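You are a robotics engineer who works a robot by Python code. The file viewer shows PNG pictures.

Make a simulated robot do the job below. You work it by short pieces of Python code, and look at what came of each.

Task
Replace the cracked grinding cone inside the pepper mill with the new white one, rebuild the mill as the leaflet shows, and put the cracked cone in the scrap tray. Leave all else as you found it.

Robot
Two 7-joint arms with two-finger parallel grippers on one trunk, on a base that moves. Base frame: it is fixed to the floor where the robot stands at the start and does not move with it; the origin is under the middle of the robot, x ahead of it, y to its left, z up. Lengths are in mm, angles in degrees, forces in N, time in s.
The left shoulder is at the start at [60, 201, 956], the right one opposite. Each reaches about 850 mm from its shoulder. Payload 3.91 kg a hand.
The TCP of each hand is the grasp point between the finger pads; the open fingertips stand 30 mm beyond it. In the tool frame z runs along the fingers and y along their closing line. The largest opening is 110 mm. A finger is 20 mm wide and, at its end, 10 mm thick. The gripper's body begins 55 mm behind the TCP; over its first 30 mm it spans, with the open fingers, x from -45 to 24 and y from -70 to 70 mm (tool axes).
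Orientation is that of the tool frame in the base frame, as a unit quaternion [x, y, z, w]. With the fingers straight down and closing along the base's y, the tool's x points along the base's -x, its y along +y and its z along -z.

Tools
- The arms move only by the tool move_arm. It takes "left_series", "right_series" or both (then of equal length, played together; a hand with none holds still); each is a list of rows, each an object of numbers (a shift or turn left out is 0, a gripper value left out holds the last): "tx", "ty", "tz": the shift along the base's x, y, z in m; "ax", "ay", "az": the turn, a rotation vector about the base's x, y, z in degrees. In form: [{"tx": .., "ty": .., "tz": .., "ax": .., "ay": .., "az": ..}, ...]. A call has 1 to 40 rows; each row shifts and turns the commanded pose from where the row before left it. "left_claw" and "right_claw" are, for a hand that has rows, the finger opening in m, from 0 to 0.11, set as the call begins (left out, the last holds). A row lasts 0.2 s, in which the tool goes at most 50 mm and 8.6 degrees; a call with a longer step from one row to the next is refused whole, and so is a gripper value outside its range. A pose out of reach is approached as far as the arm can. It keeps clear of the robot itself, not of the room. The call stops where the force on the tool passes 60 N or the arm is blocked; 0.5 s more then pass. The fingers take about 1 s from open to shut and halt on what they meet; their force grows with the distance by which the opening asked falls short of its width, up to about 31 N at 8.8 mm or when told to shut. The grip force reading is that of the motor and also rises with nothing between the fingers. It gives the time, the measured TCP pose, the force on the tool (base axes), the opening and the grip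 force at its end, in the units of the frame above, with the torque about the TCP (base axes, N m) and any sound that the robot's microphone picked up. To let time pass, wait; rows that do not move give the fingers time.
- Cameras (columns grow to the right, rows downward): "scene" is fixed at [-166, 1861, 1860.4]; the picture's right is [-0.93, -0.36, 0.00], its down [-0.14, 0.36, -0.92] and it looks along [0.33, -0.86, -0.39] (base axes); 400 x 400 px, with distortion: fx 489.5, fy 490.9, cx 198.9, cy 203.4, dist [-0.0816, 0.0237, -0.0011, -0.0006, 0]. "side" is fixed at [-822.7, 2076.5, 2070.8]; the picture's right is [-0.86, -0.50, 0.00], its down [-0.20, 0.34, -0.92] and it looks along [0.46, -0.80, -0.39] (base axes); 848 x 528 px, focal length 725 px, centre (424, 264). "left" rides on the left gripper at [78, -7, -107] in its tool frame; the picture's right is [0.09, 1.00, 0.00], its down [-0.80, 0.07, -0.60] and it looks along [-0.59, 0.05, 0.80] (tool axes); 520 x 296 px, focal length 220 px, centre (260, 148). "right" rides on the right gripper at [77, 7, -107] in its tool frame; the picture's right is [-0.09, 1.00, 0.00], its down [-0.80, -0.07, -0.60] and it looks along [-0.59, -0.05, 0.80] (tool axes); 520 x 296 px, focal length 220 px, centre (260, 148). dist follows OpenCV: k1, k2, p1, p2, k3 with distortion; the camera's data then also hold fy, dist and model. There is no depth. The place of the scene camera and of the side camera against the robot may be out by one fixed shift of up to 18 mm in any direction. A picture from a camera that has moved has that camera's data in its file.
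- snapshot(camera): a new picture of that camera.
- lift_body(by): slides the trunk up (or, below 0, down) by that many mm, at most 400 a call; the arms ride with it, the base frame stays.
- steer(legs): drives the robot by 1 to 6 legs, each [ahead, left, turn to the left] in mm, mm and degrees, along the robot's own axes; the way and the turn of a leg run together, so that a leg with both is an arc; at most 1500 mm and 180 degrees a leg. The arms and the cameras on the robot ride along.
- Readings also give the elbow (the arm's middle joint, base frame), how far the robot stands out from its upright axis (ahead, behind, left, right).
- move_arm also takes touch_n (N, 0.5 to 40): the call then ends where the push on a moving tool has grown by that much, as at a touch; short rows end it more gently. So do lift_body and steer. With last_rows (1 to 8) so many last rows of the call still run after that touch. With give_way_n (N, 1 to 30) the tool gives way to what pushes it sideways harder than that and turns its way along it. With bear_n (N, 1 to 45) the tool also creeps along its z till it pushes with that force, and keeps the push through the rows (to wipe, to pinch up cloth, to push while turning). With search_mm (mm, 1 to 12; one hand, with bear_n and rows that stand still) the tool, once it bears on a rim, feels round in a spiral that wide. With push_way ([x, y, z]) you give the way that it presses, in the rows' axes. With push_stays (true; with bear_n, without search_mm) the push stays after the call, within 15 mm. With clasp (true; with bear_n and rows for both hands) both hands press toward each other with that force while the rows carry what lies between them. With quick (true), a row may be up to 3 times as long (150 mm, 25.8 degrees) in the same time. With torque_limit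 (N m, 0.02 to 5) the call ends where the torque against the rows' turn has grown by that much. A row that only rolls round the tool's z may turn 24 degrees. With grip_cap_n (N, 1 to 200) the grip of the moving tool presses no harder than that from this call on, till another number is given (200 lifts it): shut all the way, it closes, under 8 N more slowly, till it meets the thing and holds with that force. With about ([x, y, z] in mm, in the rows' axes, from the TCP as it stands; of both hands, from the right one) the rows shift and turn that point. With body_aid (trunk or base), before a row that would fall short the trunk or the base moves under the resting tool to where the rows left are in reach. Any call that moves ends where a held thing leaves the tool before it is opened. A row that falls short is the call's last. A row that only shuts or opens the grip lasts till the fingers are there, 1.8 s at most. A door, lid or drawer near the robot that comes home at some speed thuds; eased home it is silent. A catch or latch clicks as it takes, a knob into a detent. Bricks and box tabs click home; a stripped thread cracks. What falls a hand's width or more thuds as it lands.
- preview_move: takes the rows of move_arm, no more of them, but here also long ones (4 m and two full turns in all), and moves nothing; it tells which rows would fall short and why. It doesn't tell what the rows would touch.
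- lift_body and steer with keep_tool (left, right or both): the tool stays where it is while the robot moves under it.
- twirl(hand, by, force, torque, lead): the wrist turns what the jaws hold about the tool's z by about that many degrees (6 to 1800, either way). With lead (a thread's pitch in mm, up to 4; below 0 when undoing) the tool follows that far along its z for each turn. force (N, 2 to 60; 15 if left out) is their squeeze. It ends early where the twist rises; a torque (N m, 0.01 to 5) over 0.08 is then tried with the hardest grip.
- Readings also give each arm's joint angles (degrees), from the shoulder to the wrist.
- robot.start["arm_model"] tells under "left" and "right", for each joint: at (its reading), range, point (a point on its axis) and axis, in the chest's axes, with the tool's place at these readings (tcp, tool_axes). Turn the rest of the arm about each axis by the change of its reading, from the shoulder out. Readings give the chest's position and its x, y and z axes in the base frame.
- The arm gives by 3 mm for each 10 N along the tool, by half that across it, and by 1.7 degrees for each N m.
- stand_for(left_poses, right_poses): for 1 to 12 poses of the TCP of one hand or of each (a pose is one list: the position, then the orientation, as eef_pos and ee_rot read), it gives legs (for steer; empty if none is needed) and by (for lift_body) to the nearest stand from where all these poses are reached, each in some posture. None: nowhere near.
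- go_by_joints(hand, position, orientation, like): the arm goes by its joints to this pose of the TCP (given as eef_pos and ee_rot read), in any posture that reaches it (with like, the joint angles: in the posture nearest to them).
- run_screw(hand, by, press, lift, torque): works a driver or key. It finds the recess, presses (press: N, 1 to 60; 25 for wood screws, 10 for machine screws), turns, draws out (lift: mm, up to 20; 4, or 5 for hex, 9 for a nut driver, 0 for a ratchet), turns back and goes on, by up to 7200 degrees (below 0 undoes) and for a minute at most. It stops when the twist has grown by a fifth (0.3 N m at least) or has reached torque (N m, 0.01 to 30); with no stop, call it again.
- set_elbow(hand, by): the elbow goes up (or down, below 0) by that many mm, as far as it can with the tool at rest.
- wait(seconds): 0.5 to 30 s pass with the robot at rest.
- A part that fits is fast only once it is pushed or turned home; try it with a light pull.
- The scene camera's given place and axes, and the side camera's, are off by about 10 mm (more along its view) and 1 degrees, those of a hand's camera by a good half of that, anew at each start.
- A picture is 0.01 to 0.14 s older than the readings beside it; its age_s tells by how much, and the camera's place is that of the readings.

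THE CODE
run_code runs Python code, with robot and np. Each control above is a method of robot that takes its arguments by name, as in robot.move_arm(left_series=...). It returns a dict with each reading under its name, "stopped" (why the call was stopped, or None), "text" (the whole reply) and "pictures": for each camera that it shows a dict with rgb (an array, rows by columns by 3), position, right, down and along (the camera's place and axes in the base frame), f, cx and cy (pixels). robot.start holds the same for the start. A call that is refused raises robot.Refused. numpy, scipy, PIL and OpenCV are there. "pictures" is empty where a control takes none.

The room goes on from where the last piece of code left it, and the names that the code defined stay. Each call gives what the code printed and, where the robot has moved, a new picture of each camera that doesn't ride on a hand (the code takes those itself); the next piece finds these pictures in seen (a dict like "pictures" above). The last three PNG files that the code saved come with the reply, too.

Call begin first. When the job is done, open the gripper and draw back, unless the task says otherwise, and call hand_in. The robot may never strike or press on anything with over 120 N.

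Request:
begin()

```text
The code runs in /workdir/runs/start0.
t: 0.0
left_eef_pos: [372.0, -64.7, 1014.0]
left_ee_rot: [0.0, 1.0, 0.0, -0.001]
left_force: [-0.3, 0.5, -0.2]
left_ft_torque: [0.02, -0.01, 0.02]
left_finger_gap: 109.9
left_finger_force: 0.1
left_joint angles: [-44.8, 31.5, 3.9, 83.2, -15.4, 81.0, 53.0]
left_elbow: [185.0, 184.4, 1269.1]
right_eef_pos: [286.4, -426.4, 999.3]
right_ee_rot: [0.0, 1.0, 0.0, -0.001]
right_force: [-0.5, 0.7, 0.1]
right_ft_torque: [0.01, -0.01, 0.01]
right_finger_gap: 110.0
right_finger_force: 0.1
right_joint angles: [7.5, -9.5, -18.0, 103.1, -21.4, 77.7, -22.5]
right_elbow: [4.9, -306.2, 1272.8]
trunk travel left (down, up): [-400.0, 190.0]
robot x, y, heading: [-0.9, -0.8, 0.1]
stands out: [424.0, 287.0, 298.0, 497.0]
chest position: [0.7, -0.6, 955.3]
chest axes: [[1.0, 0.0, -0.0011], [0.0, 1.0, 0.001], [0.0011, -0.001, 1.0]]
at 0 s; pictures: scene, side
```

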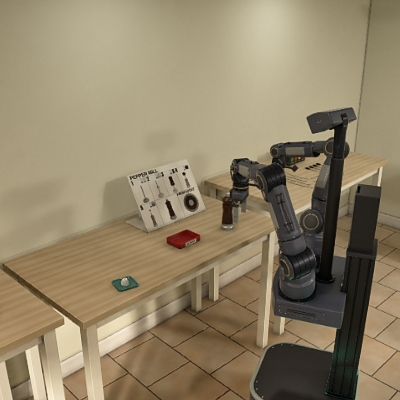

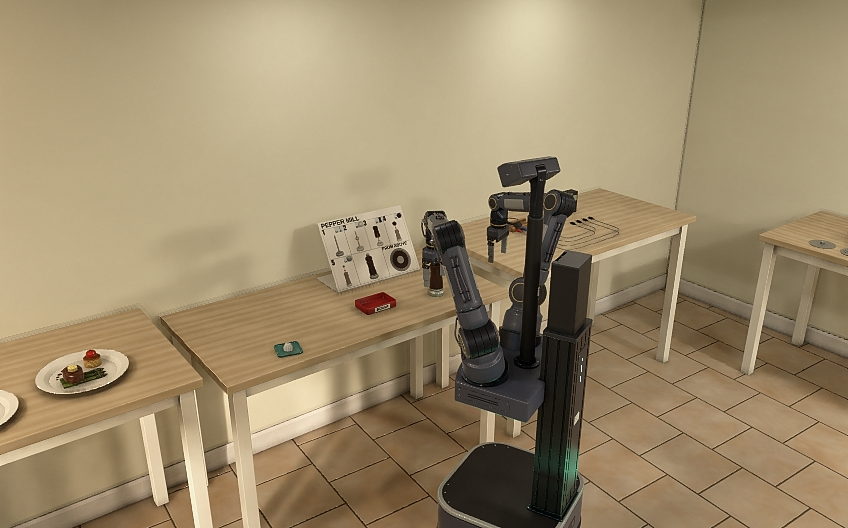

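```python
from PIL import Image
import cv2, json
print(robot.start.keys())
print(robot.start['arm_model'])
def save(p,name,s=2,crop=None):
    im=Image.fromarray(p['rgb'] if isinstance(p,dict) else p)
    if crop: im=im.crop(crop)
    im=im.resize((int(im.width*s),int(im.height*s)),Image.LANCZOS); im.save(name)
L=robot.snapshot(camera='left'); R=robot.snapshot(camera='right')
print(L.keys(), L['text'])
pl=L['pictures']['left']; pr=R['pictures']['right']
print({k:v for k,v in pl.items() if k!='rgb'})
save(pl,'l.png');save(pr,'r.png')
save(robot.start['pictures']['side'],'s.png',4,(260,190,520,380))
```

```text
dict_keys(['stopped', 'text', 't', 'left_eef_pos', 'left_ee_rot', 'left_force', 'left_ft_torque', 'left_finger_gap', 'left_finger_force', 'left_joint angles', 'left_elbow', 'right_eef_pos', 'right_ee_rot', 'right_force', 'right_ft_torque', 'right_finger_gap', 'right_finger_force', 'right_joint angles', 'right_elbow', 'trunk travel left (down, up)', 'robot x, y, heading', 'stands out', 'chest position', 'chest axes', 'pictures', 'arm_model'])
{'left': {'at': [-44.81, 31.5, 3.94, 83.21, -15.4, 81.02, 52.97], 'range': [[-129.0, 129.0], [-84.0, 118.0], [-147.0, 147.0], [2.0, 152.0], [-164.0, 164.0], [-115.0, 115.0], [-172.0, 172.0]], 'point': [[59.1, 147.0, -151.0], [59.0, 202.4, 0.1], [96.4, 197.1, 94.1], [183.9, 184.6, 313.6], [243.3, 105.9, 298.2], [369.6, -61.4, 265.5], [369.7, -61.5, 195.5]], 'axis': [[-0.001, 0.3439, 0.939], [0.705, 0.6662, -0.2432], [-0.3696, 0.0525, -0.9277], [0.7449, 0.6135, -0.2621], [-0.5952, 0.7886, 0.1543], [0.7982, 0.6024, 0.0002], [-0.0013, 0.0013, 1.0]], 'slides': [False, False, False, False, False, False, False], 'tcp': [369.9, -61.7, 60.5], 'tool_axes': [[-1.0, -0.0001, -0.0013], [-0.0001, 1.0, -0.0013], [0.0013, -0.0013, -1.0]]}, 'right':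 {'at': [7.54, -9.46, -18.04, 103.12, -21.44, 77.73, -22.48], 'range': [[-129.0, 129.0], [-84.0, 118.0], [-147.0, 147.0], [2.0, 152.0], [-164.0, 164.0], [-115.0, 115.0], [-172.0, 172.0]], 'point': [[59.1, -145.4, -150.7], [59.0, -200.4, 0.5], [42.3, -232.6, 95.2], [3.5, -307.6, 316.2], [93.7, -344.9, 295.1], [285.3, -424.2, 250.3], [285.4, -424.3, 180.3]], 'axis': [[0.001, 0.3419, -0.9397], [0.1309, 0.9316, 0.3391], [-0.1639, -0.317, 0.9342], [0.4273, 0.8307, 0.3569], [0.9031, -0.3738, -0.2113], [0.3823, 0.924, -0.0005], [0.0011, -0.001, -1.0]], 'slides': [False, False, False, False, False, False, False], 'tcp': [285.5, -424.4, 45.3], 'tool_axes': [[-1.0, 0.0, -0.0011], [0.0, 1.0, -0.001], [0.0011, -0.001, -1.0]]}}
dict_keys(['stopped', 'text', 'taken', 'pictures']) taken
{'position': array([ 294.9,  -71.2, 1122.7]), 'right': array([-0.0887,  0.996 ,  0.0017]), 'down': array([0.8011, 0.0703, 0.5944]), 'along': array([ 0.592 ,  0.0541, -0.8042]), 'f': 220.1, 'cx': 260.0, 'cy': 148.0, 'age_s': 0.03}
at 0 s; pictures: l.png, r.png, s.png
```

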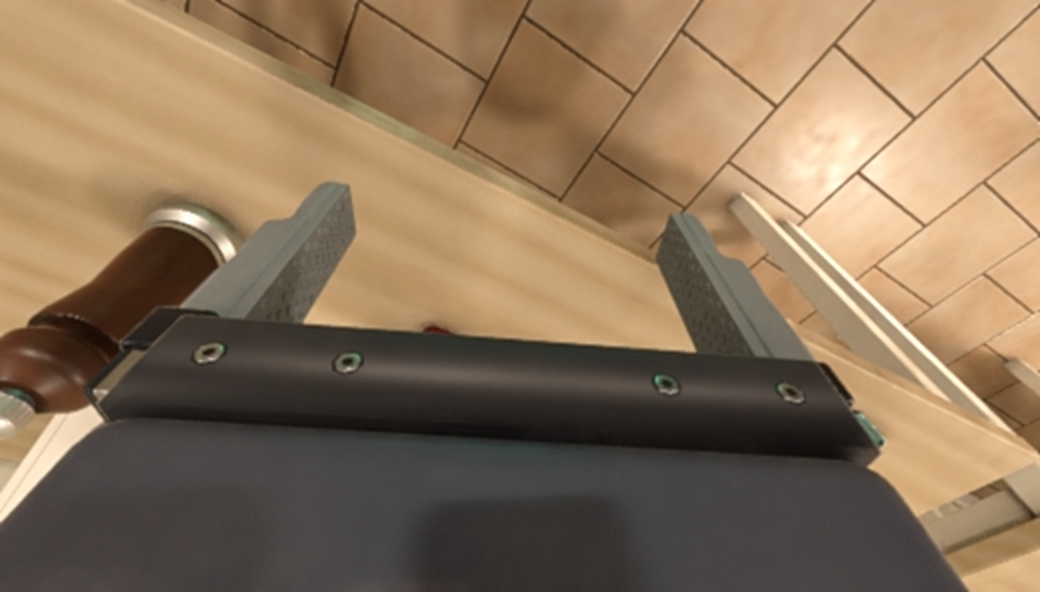

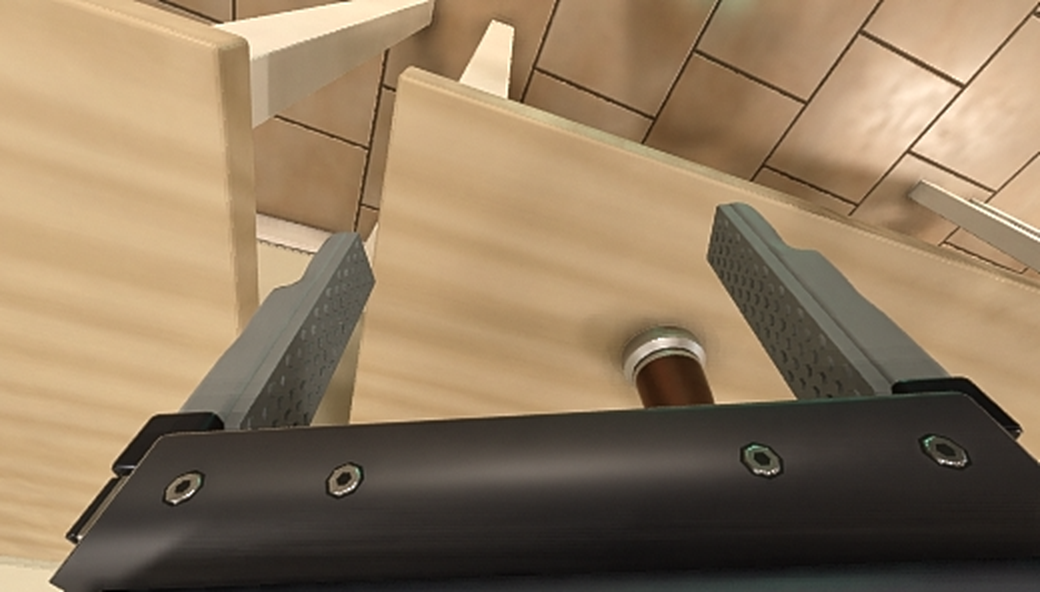

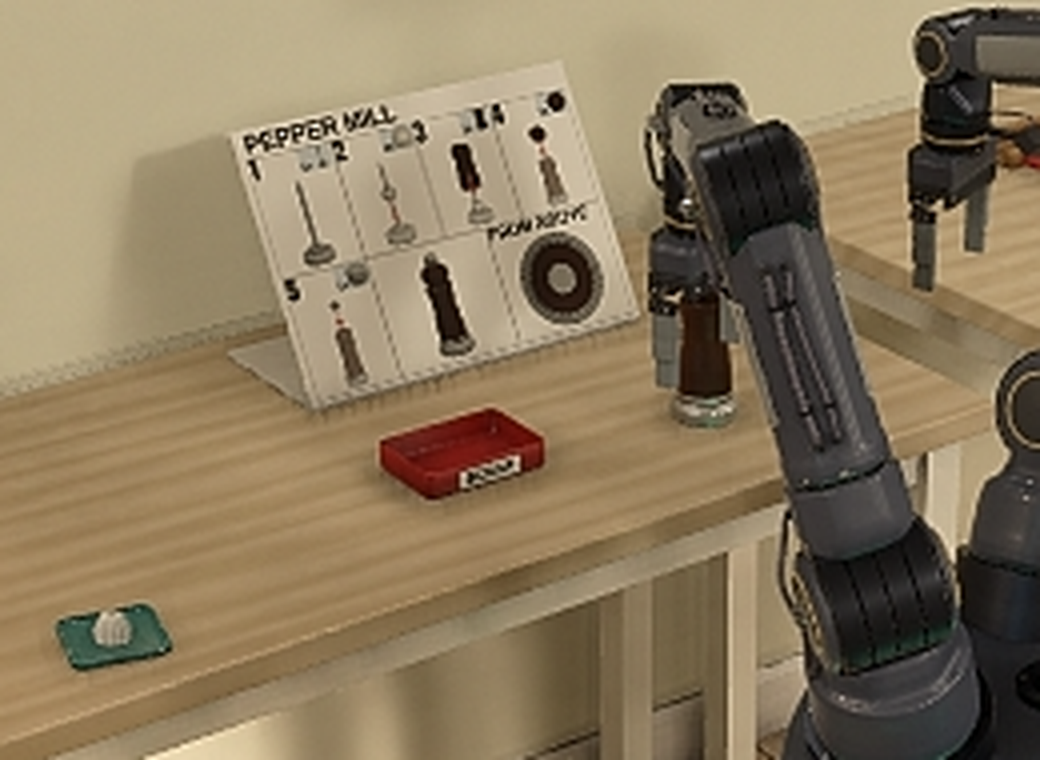

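```python
from scipy.spatial.transform import Rotation as Rot
def ray(p,u,v):
    if 'dist' in p and p['dist'] is not None:
        K=np.array([[p['f'],0,p['cx']],[0,p.get('fy',p['f']),p['cy']],[0,0,1]])
        x,y=cv2.undistortPoints(np.array([[[u,v]]],float),K,np.array(p['dist'],float))[0,0]
    else:
        x=(u-p['cx'])/p['f']; y=(v-p['cy'])/p['f']
    d=np.array(p['along'])+x*np.array(p['right'])+y*np.array(p['down'])
    return np.array(p['position'],float), d/np.linalg.norm(d)
def onz(p,u,v,z):
    o,d=ray(p,u,v); return o+d*(z-o[2])/d[2]
def tri(obs):
    A=np.zeros((3,3));b=np.zeros(3);rs=[ray(*o) for o in obs]
    for o,d in rs:
        M=np.eye(3)-np.outer(d,d);A+=M;b+=M@o
    X=np.linalg.solve(A,b)
    return X.round(1),[round(float(np.linalg.norm(np.cross(X-o,d))),1) for o,d in rs]
def proj(p,X):
    X=np.atleast_2d(np.array(X,float))-np.array(p['position'])
    z=X@np.array(p['along'])
    return np.stack([p['cx']+p['f']*(X@np.array(p['right']))/z,p['cy']+p['f']*(X@np.array(p['down']))/z],-1).squeeze()
S0=robot.start['pictures']['side'];C0=robot.start['pictures']['scene']
print('mill base',tri([(pl,93,119),(pr,332,178),(S0,436,293),(C0,228,227)]))
print('mill base',tri([(pl,93,119),(pr,332,178)]))
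for n,a,b in [('cone',(288,348),(125,282)),('tray',(375,303),(183,239)),('leafBL',(338,292),(148,233)),('leafBR',(419,269),(205,209)),('leafTL',(318,223),(127,177)),('leafTR',(400,205),(186,160)),('tabcorner',(228,388),(84,323))]:
    print(n,tri([(S0,*a),(C0,*b)]))
```

```text
mill base (array([ 505.5, -314.2,  791.5]), [20.4, 16.2, 5.4, 17.2])
mill base (array([ 487.5, -315.2,  823.7]), [4.6, 4.6])
cone (array([726.9, 370.2, 794.5]), [2.0, 2.0])
tray (array([658.9, -82.2, 793.2]), [6.3, 6.3])
leafBL (array([855.2, -99.3, 785.6]), [9.1, 9.1])
leafBR (array([ 700.4, -500. ,  775.7]), [7.5, 7.5])
leafTL (array([1004.6, -182.8, 1035.4]), [10.1, 10.1])
leafTR (array([ 847.2, -581.8, 1025.2]), [12.1, 12.1])
tabcorner (array([739.7, 655.3, 782.9]), [1.2, 1.2])
at 0 s; pictures: none, as the robot has not moved
```

```python
ST={'r':robot.start}
def upd(r):
    if 'left_eef_pos' in r: ST['r']=r
    return r
def pos(h): return np.array(ST['r'][h+'_eef_pos'],float)
def rot(h): return Rot.from_quat(ST['r'][h+'_ee_rot'])
def brief(r,h=None):
    for k in ([h] if h else ['left','right']):
        print(k,'pos',np.round(r[k+'_eef_pos'],1),'z',Rot.from_quat(r[k+'_ee_rot']).as_matrix()[:,2].round(3),'y',Rot.from_quat(r[k+'_ee_rot']).as_matrix()[:,1].round(3),'F',r[k+'_force'],'T',r[k+'_ft_torque'],'gap',r[k+'_finger_gap'],'gf',r[k+'_finger_force'])
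    if r['stopped']: print('STOPPED',r['stopped'])
    for l in r['text'].split('\n'):
        if not any(l.startswith(s) for s in ('t:','left_','right_','trunk travel','robot x','stands out','chest')): print('  >',l)
def rows_to(h,P=None,Rt=None,step=35,astep=7,n=None):
    d=np.zeros(3) if P is None else np.array(P,float)-pos(h)
    a=np.zeros(3) if Rt is None else (Rt*rot(h).inv()).as_rotvec(degrees=True)
    if n is None: n=int(max(1,np.ceil(np.linalg.norm(d)/step),np.ceil(np.linalg.norm(a)/astep)))
    return [dict(tx=d[0]/n/1000,ty=d[1]/n/1000,tz=d[2]/n/1000,ax=a[0]/n,ay=a[1]/n,az=a[2]/n) for _ in range(n)]
def mv(h,P=None,Rt=None,step=35,astep=7,claw=None,q=False,**kw):
    rows=rows_to(h,P,Rt,step,astep)
    while rows:
        a={h+'_series':rows[:40]}; rows=rows[40:]
        if claw is not None: a[h+'_claw']=claw/1000
        r=upd(robot.move_arm(**a,**kw))
        if r['stopped']: break
    if not q or r['stopped']: brief(r,h)
    return r
def rel(h,d,**kw): return mv(h,pos(h)+np.array(d,float),**kw)
def pv(h,P=None,Rt=None):
    print(robot.preview_move(**{h+'_series':rows_to(h,P,Rt,45,8)})['text'])
def ori(z,x):
    z=np.array(z,float);z/=np.linalg.norm(z);x=np.array(x,float);x=x-z*(x@z);x/=np.linalg.norm(x)
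    return Rot.from_matrix(np.stack([x,np.cross(z,x),z],1))
def snap(c,name=None,s=2,crop=None):
    p=robot.snapshot(camera=c)['pictures'][c]
    if name: save(p,name,s,crop)
    return p
def OR(yaw,tilt,roll=0):
    # fingers tilted from straight down by tilt toward heading yaw; roll=0: camera behind/below, 180: camera ahead/above
    return Rot.from_euler('z',yaw,degrees=True)*Rot.from_euler('y',-tilt,degrees=True)*Rot.from_quat([0,1,0,0])*Rot.from_euler('z',roll,degrees=True)
print(OR(-22,40).as_matrix().round(2))
r=upd(robot.lift_body(by=100)); brief(r)
pv('right',[560,-400,1130],OR(-10,30))
```

```text
[[-0.71  0.37  0.6 ]
 [ 0.29  0.93 -0.24]
 [-0.64  0.   -0.77]]
left pos [ 371.7  -62.8 1114.9] z [-0.002  0.002 -1.   ] y [0.    1.    0.002] F [-0.3, -0.5, 0.4] T [0.01, 0.01, -0.01] gap 109.9 gf 0.1
right pos [ 288.1 -427.4 1098.2] z [-0.002  0.    -1.   ] y [0. 1. 0.] F [-0.3, -0.6, -0.2] T [-0.01, -0.01, 0.02] gap 110.0 gf 0.1
every row is in reach
at 2 s; pictures: scene, side
```

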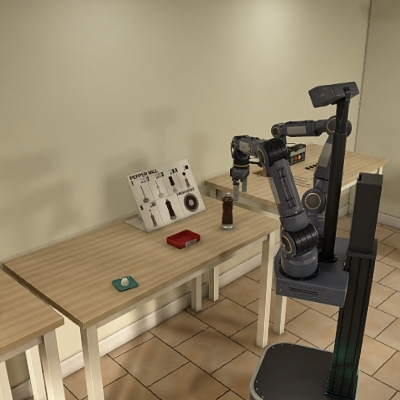

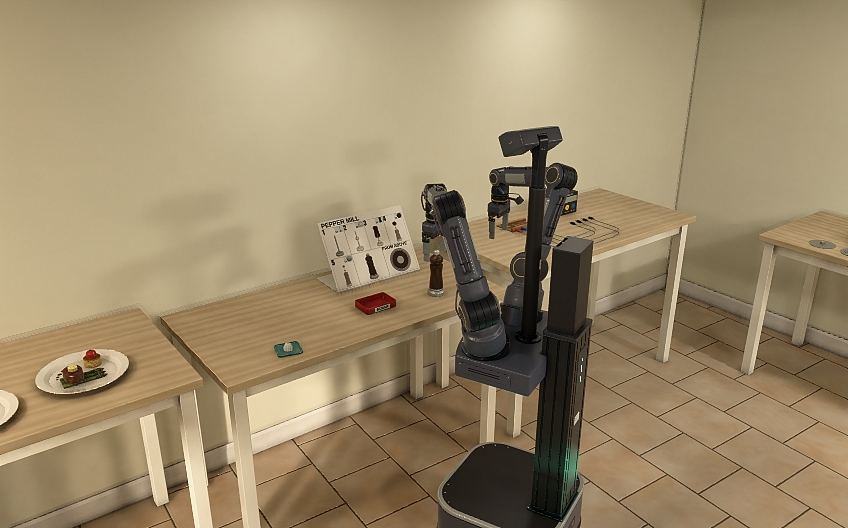

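```python
pv('right',[700,-300,1090],OR(-22,32))
mv('right',[420,-400,1150],OR(-10,15))
mv('right',[700,-300,1090],OR(-22,32))
p=snap('right'); save(p['rgb'][::-1,::-1],'r.png',3); LF1=p
```

```text
every row is in reach
right pos [ 419.9 -398.6 1150.9] z [ 0.261 -0.043 -0.964] y [0.173 0.985 0.003] F [0.6, 0.4, 0.7] T [0.0, -0.03, 0.02] gap 110.0 gf 0.1
  > right joints allow a turn about the tool's z of: [170.0, -160.0]
right pos [ 698.2 -298.6 1090.5] z [ 0.485 -0.199 -0.852] y [ 0.378  0.926 -0.001] F [0.7, 1.1, 0.5] T [0.0, 0.01, -0.01] gap 110.0 gf 0.0
  > right joints allow a turn about the tool's z of: [170.0, -210.0]
at 6 s; pictures: scene, side, r.png
```

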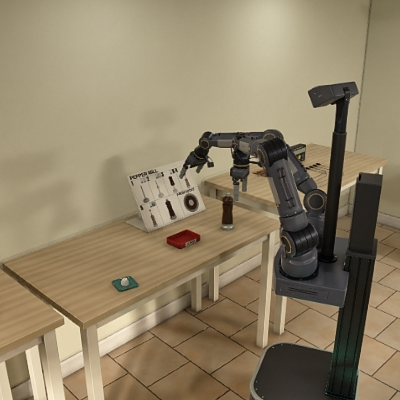

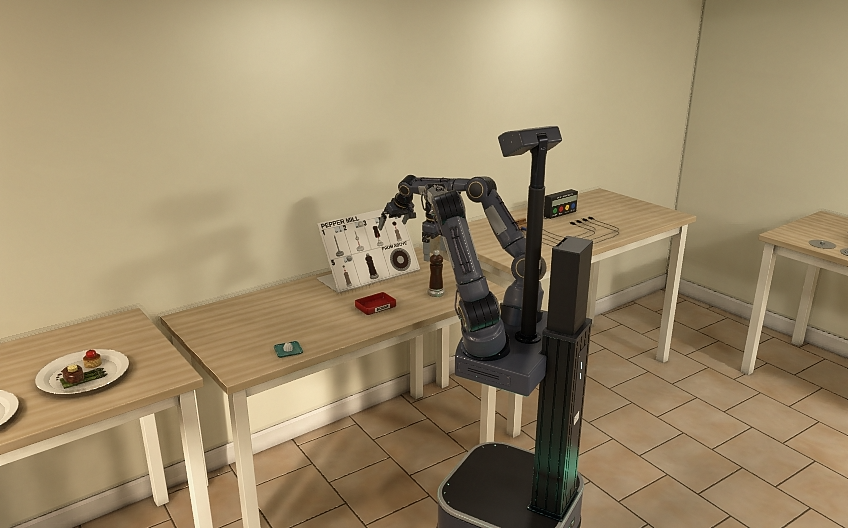

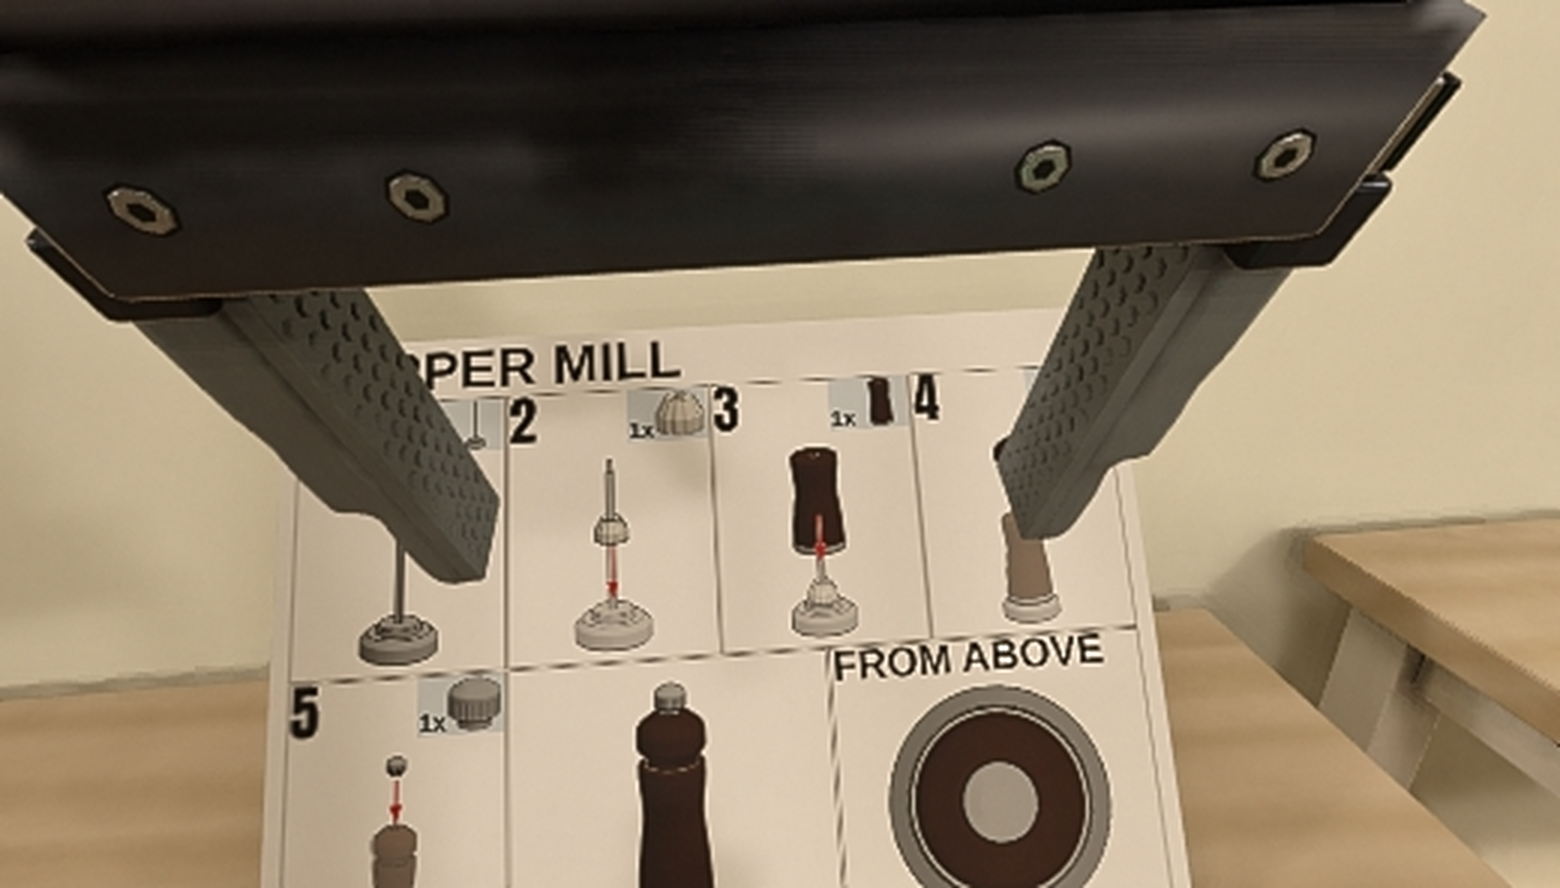

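```python
def snapf(c,name,s=3,crop=None):
    p=snap(c)
    a=p['rgb'][::-1,::-1]
    save(a,name,s,crop); return p
mv('right',[785,-230,1030],OR(-22,32))
LF2=snapf('right','a.png',3,(60,80,460,296))
mv('right',[735,-385,1030],OR(-22,32))
LF3=snapf('right','b.png',3,(60,80,460,296))
mv('right',[735,-270,1000],OR(-22,15))
LF4=snapf('right','c.png',3,(0,80,520,296))
```

```text
right pos [ 785.2 -230.4 1029.3] z [ 0.494 -0.198 -0.846] y [ 0.369  0.93  -0.002] F [0.2, -0.5, -0.1] T [-0.02, -0.01, 0.01] gap 110.0 gf 0.1
  > right joints allow a turn about the tool's z of: [140.0, -200.0]
right pos [ 734.4 -385.5 1031.6] z [ 0.492 -0.2   -0.847] y [0.378 0.926 0.   ] F [0.7, 0.1, -0.4] T [0.0, 0.02, 0.0] gap 110.0 gf 0.1
  > right joints allow a turn about the tool's z of: [170.0, -200.0]
right pos [ 737.5 -269.5 1000.5] z [ 0.244 -0.094 -0.965] y [0.374 0.927 0.004] F [-0.7, -0.6, 0.5] T [0.0, 0.0, 0.02] gap 110.0 gf 0.2
  > right joints allow a turn about the tool's z of: [150.0, -190.0]
at 10 s; pictures: scene, side, a.png, b.png, c.png
```

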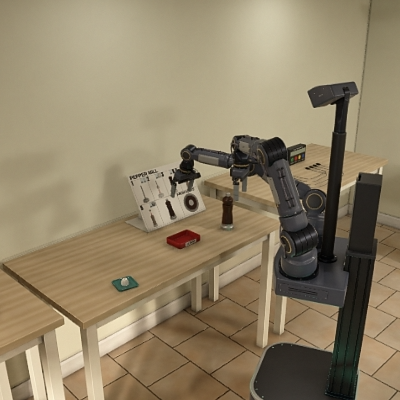

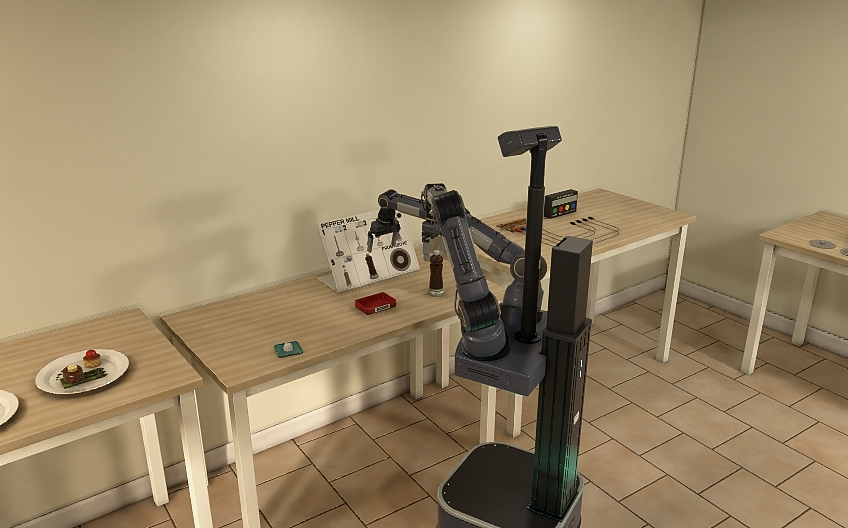

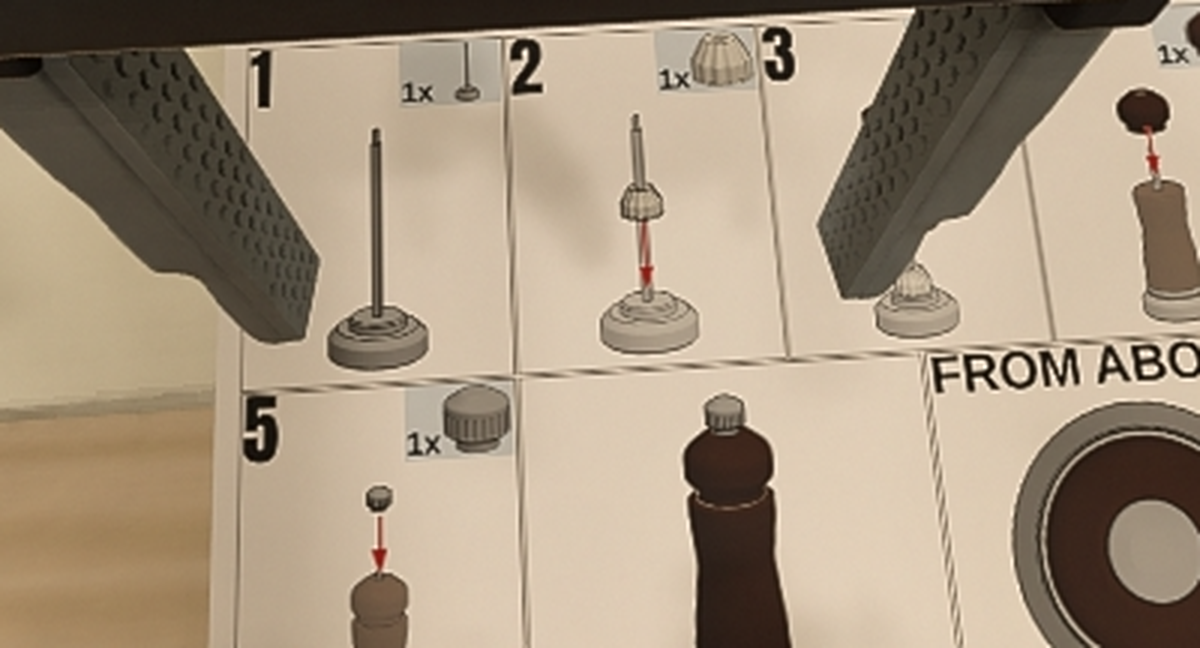

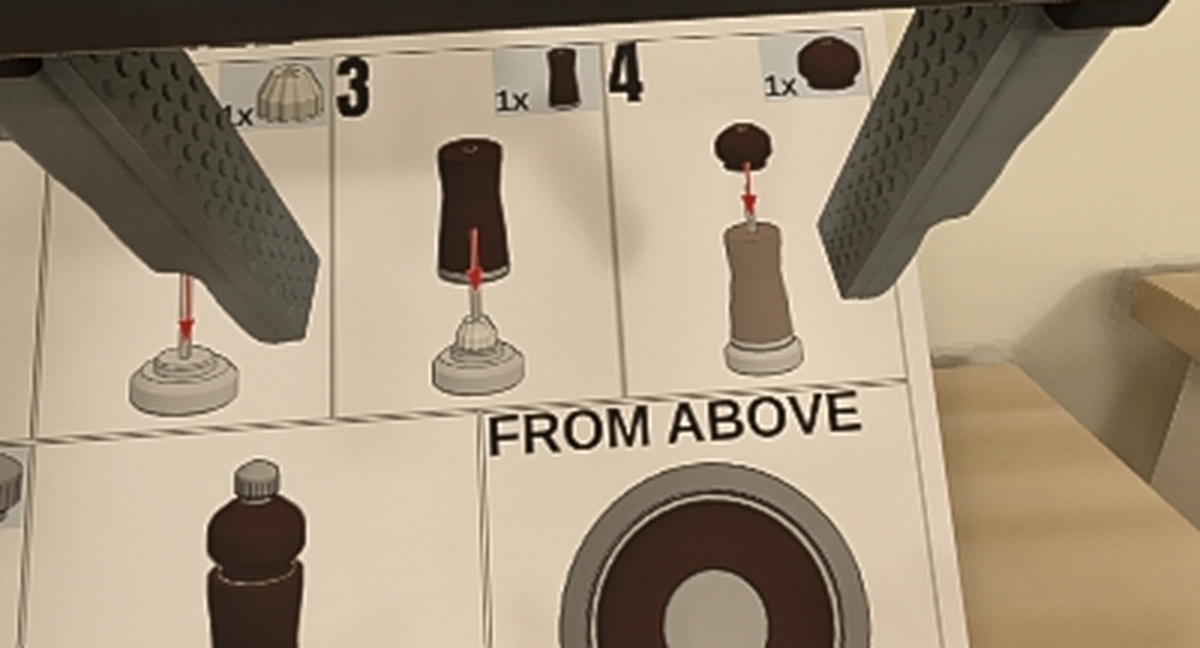

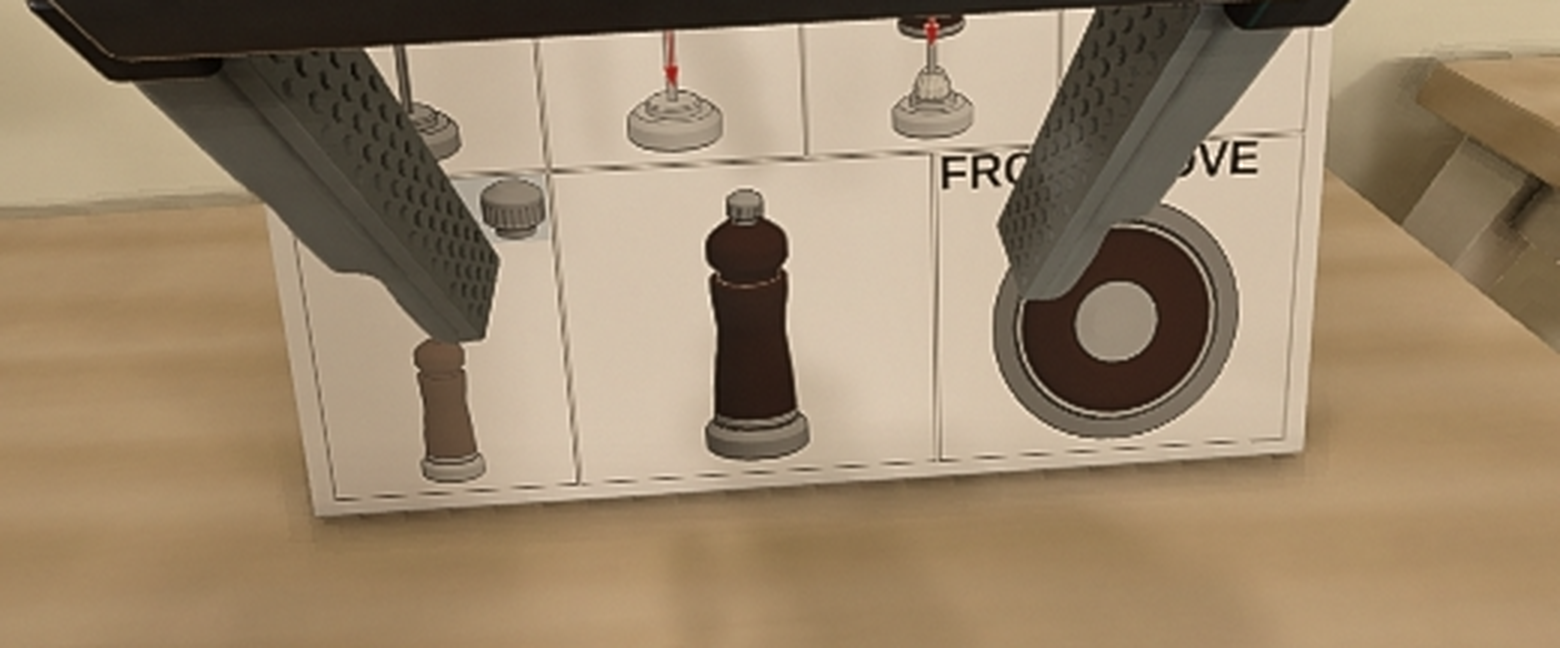

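```python
mv('right',[700,-300,1120],OR(-10,15))
mv('right',[380,-330,1130],OR(0,0))
for uv in [(203,37),(500,135)]: print(onz(pr,*uv,790))
for uv in [(70,2),(325,128)]: print(onz(pl,*uv,790))
mv('left',[380,120,1130],OR(0,0))
r=upd(robot.steer(legs=[[-15,-35,-22]])); brief(r); print(r['robot x, y, heading'],r['stands out'])
a=snapf('right','a.png',2);b=snapf('left','b.png',2)
```

```text
right pos [ 697.9 -299.5 1119.8] z [ 0.247 -0.045 -0.968] y [ 0.169  0.986 -0.003] F [-0.5, -0.1, 0.3] T [-0.01, 0.01, 0.01] gap 110.0 gf 0.1
  > right joints allow a turn about the tool's z of: [170.0, -170.0]
right pos [ 380.2 -330.8 1130.3] z [ 0.008 -0.    -1.   ] y [0.006 1.    0.   ] F [0.3, -0.3, 0.1] T [0.04, -0.01, 0.02] gap 110.0 gf 0.0
  > right joints allow a turn about the tool's z of: [170.0, -170.0]
[ 256.96960263 -496.55210805  790.        ]
[450.52591696 -27.02361344 790.        ]
[ 332.9324568  -307.51578316  790.        ]
[486.13569985  61.40177197 790.        ]
left pos [ 376.9  120.1 1130.3] z [-0.002  0.002 -1.   ] y [0.    1.    0.002] F [-0.1, -0.8, 0.3] T [0.01, 0.0, 0.0] gap 109.9 gf 0.0
  > left joints allow a turn about the tool's z of: [210.0, -140.0]
left pos [ 374.1  -63.7 1129.4] z [ 0.001 -0.004 -1.   ] y [ 0.382  0.924 -0.004] F [-0.4, 0.4, -0.7] T [-0.02, 0.01, 0.01] gap 109.9 gf 0.1
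right pos [ 204.9 -479.3 1130.2] z [ 0.008 -0.002 -1.   ] y [0.39  0.921 0.002] F [0.1, 0.4, -0.1] T [-0.01, -0.04, 0.03] gap 110.0 gf 0.0
[-20.7, -29.4, -22.3] [428.0, 287.0, 358.0, 400.0]
at 19 s; pictures: scene, side, a.png, b.png
```

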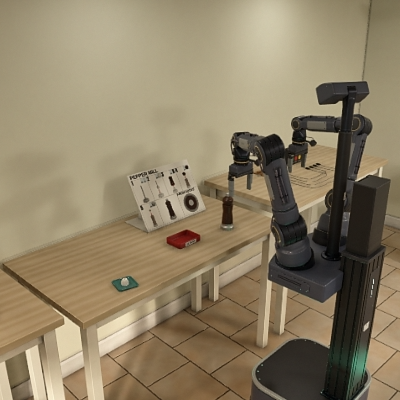

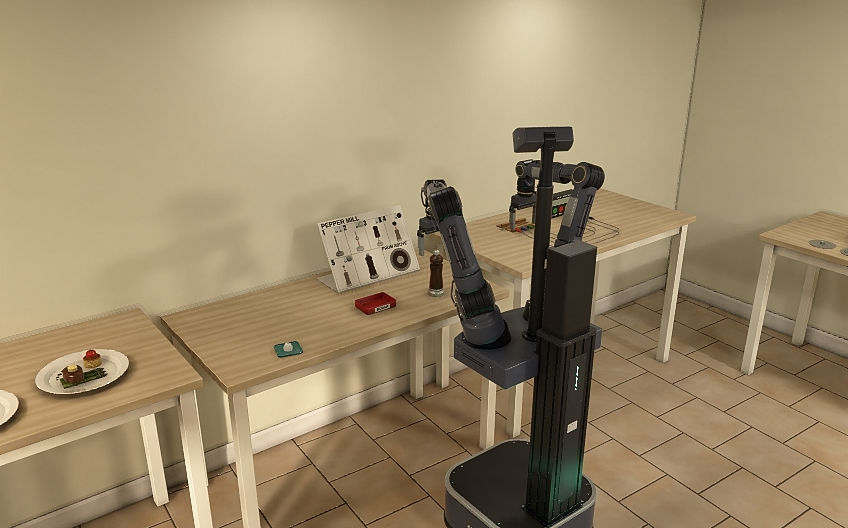

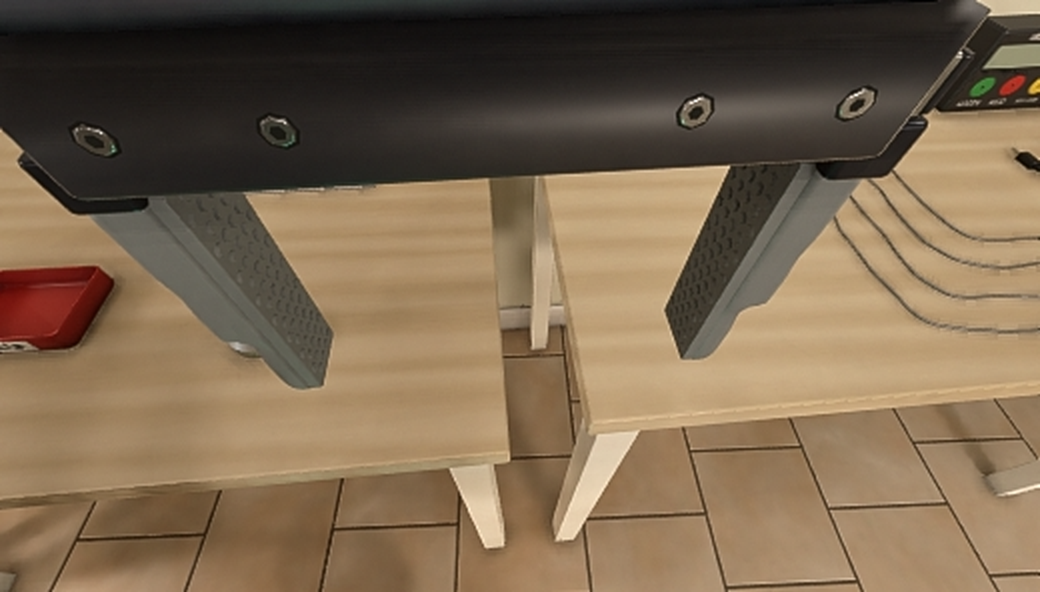

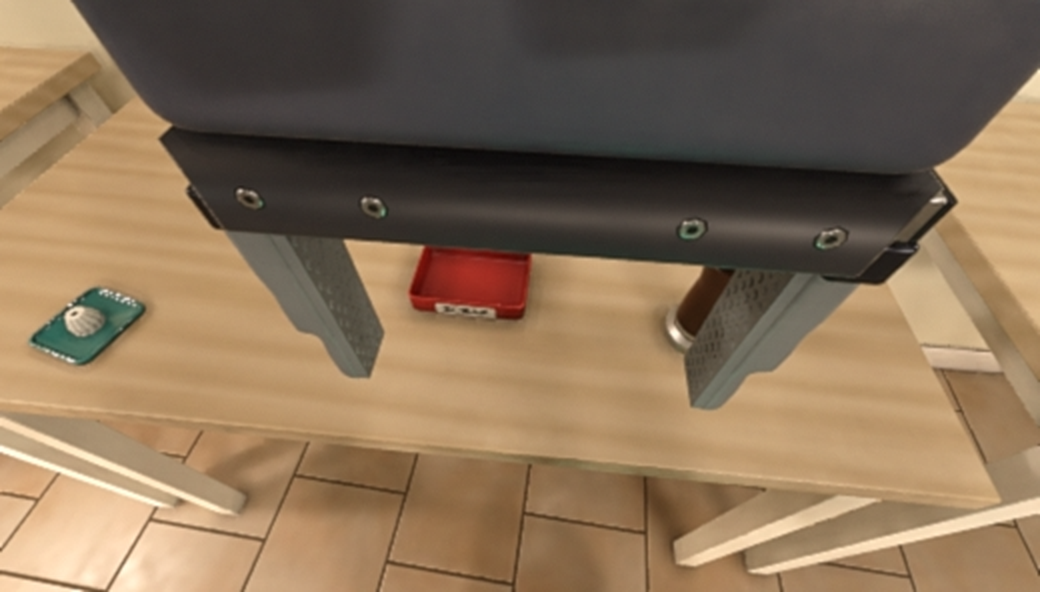

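```python
DB={}
def shot(h,key,s=3,crop=None,flip=True):
    p=snap(h); p['tcp']=pos(h); p['R']=rot(h); p['h']=h; DB[key]=p
    a=p['rgb'][::-1,::-1] if flip else p['rgb']
    save(a,key+'.png',s,crop); return p
def fl(u,v,s=3,crop=(0,0)): # pixel of flipped, scaled picture -> raw pixel (edge convention)
    return 520-(u/s+crop[0]), 296-(v/s+crop[1])
M=np.array([495,-315,790.])
def hd(y): return np.array([np.cos(np.radians(y)),np.sin(np.radians(y)),0])
P=M-hd(10)*130+[0,0,170]
pv('right',P,OR(10,45))
mv('right',[P[0]-30,P[1],1100],OR(10,25))
mv('right',P,OR(10,45))
shot('right','m1')
```

```text
every row is in reach
right pos [ 336.5 -342.1 1097.6] z [ 0.415  0.07  -0.907] y [-0.167  0.986 -0.   ] F [-0.3, -0.3, -1.4] T [0.03, 0.0, 0.02] gap 110.0 gf 0.1
  > right joints allow a turn about the tool's z of: [190.0, -160.0]
right pos [ 366.4 -336.4  960.6] z [ 0.694  0.125 -0.709] y [-0.18   0.984 -0.003] F [-0.3, -0.5, -0.7] T [0.02, 0.03, -0.01] gap 110.0 gf 0.1
  > right joints allow a turn about the tool's z of: [310.0, -220.0]
at 23 s; pictures: scene, side, m1.png
```

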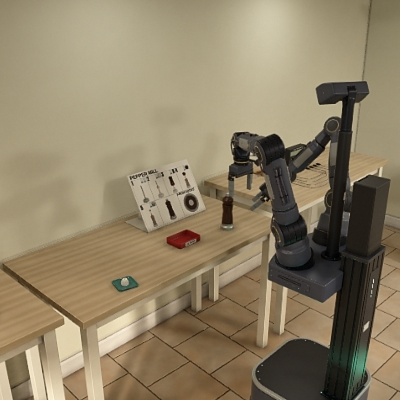

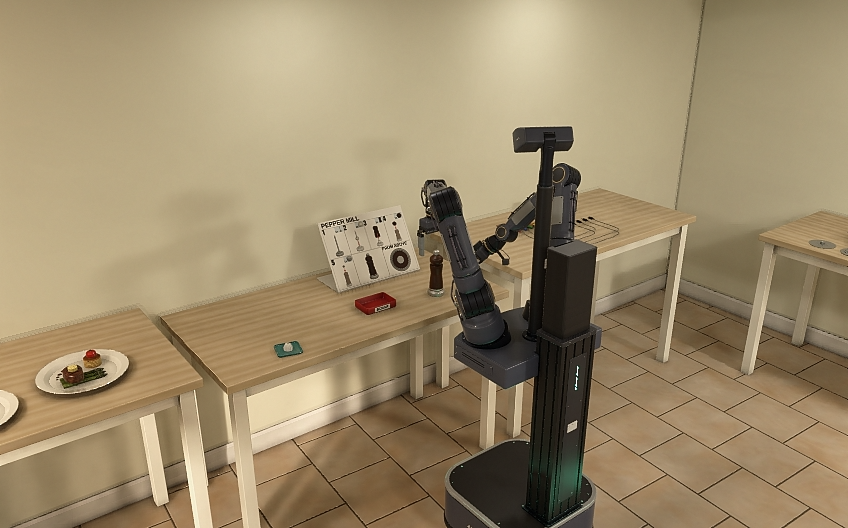

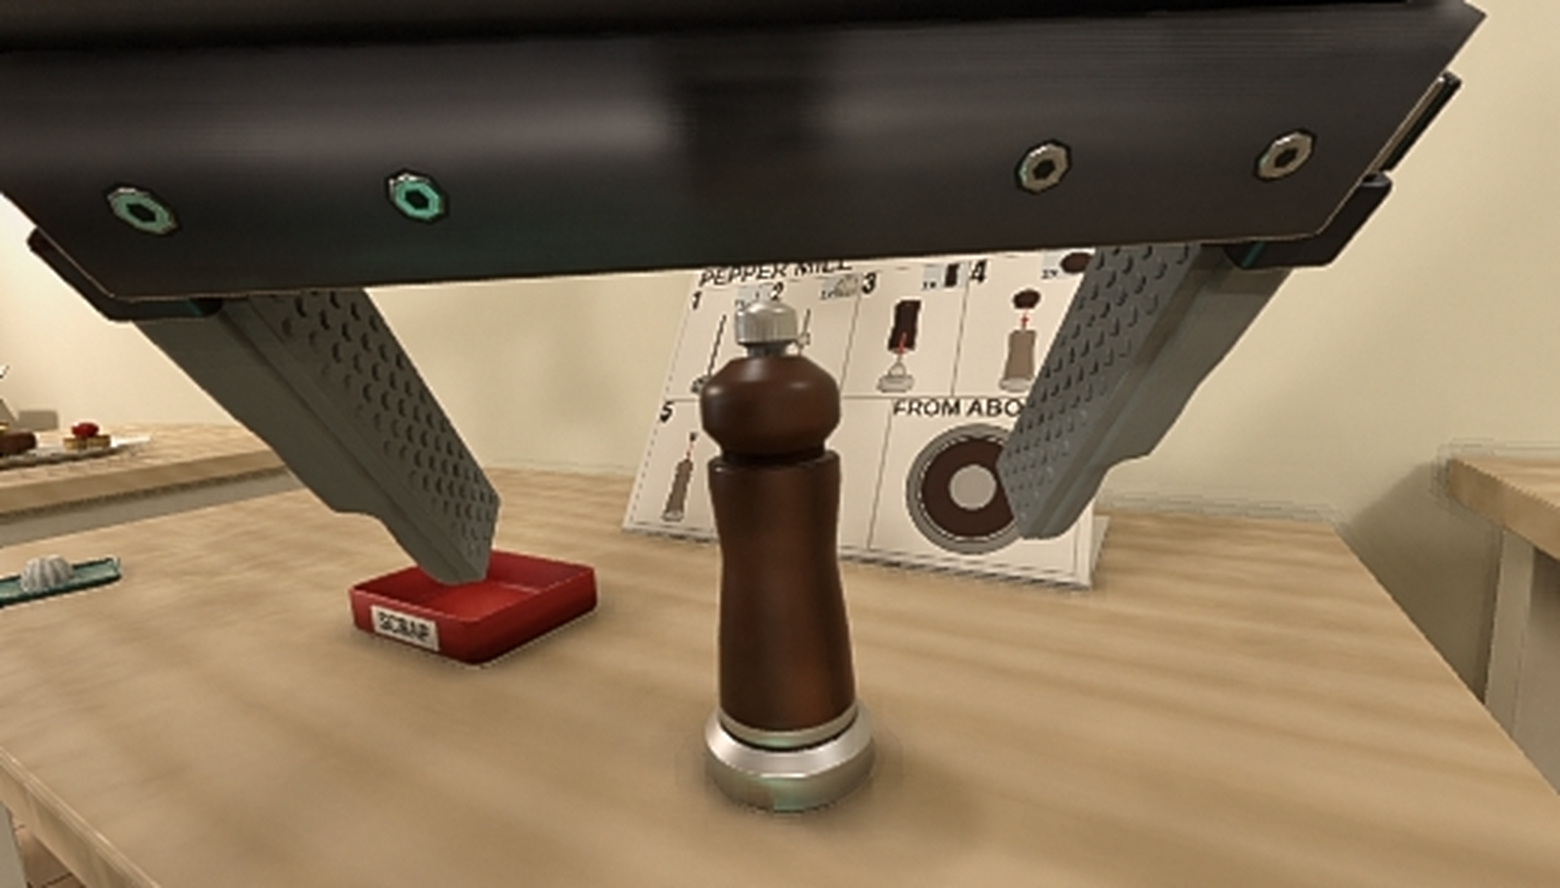

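```python
mv('right',M-hd(10)*160+[0,0,190],OR(10,45),q=True)
P=M-hd(55)*130+[0,0,170]
pv('right',P,OR(55,45))
mv('right',M-hd(35)*160+[0,0,190],OR(35,45),q=True)
mv('right',P,OR(55,45))
shot('right','m2')
P=M-hd(-60)*130+[0,0,170]
pv('left',P,OR(-60,45))
mv('left',[P[0]-10,P[1]+30,1100],OR(-50,25),q=True)
mv('left',P,OR(-60,45))
shot('left','m3')
```

```text
every row is in reach
right pos [ 418.7 -423.   959.7] z [ 0.407  0.579 -0.706] y [-0.818  0.575 -0.001] F [-0.1, 0.9, 0.5] T [-0.02, 0.01, 0.02] gap 110.0 gf 0.1
  > right joints allow a turn about the tool's z of: [290.0, -120.0]
every row is in reach
left pos [ 429.5 -203.1  960.1] z [ 0.354 -0.616 -0.704] y [ 0.867  0.499 -0.001] F [0.7, -0.1, -0.3] T [0.01, 0.04, 0.01] gap 109.9 gf 0.1
  > left joints allow a turn about the tool's z of: [280.0, -330.0]
at 30 s; pictures: scene, side, m2.png, m3.png
```

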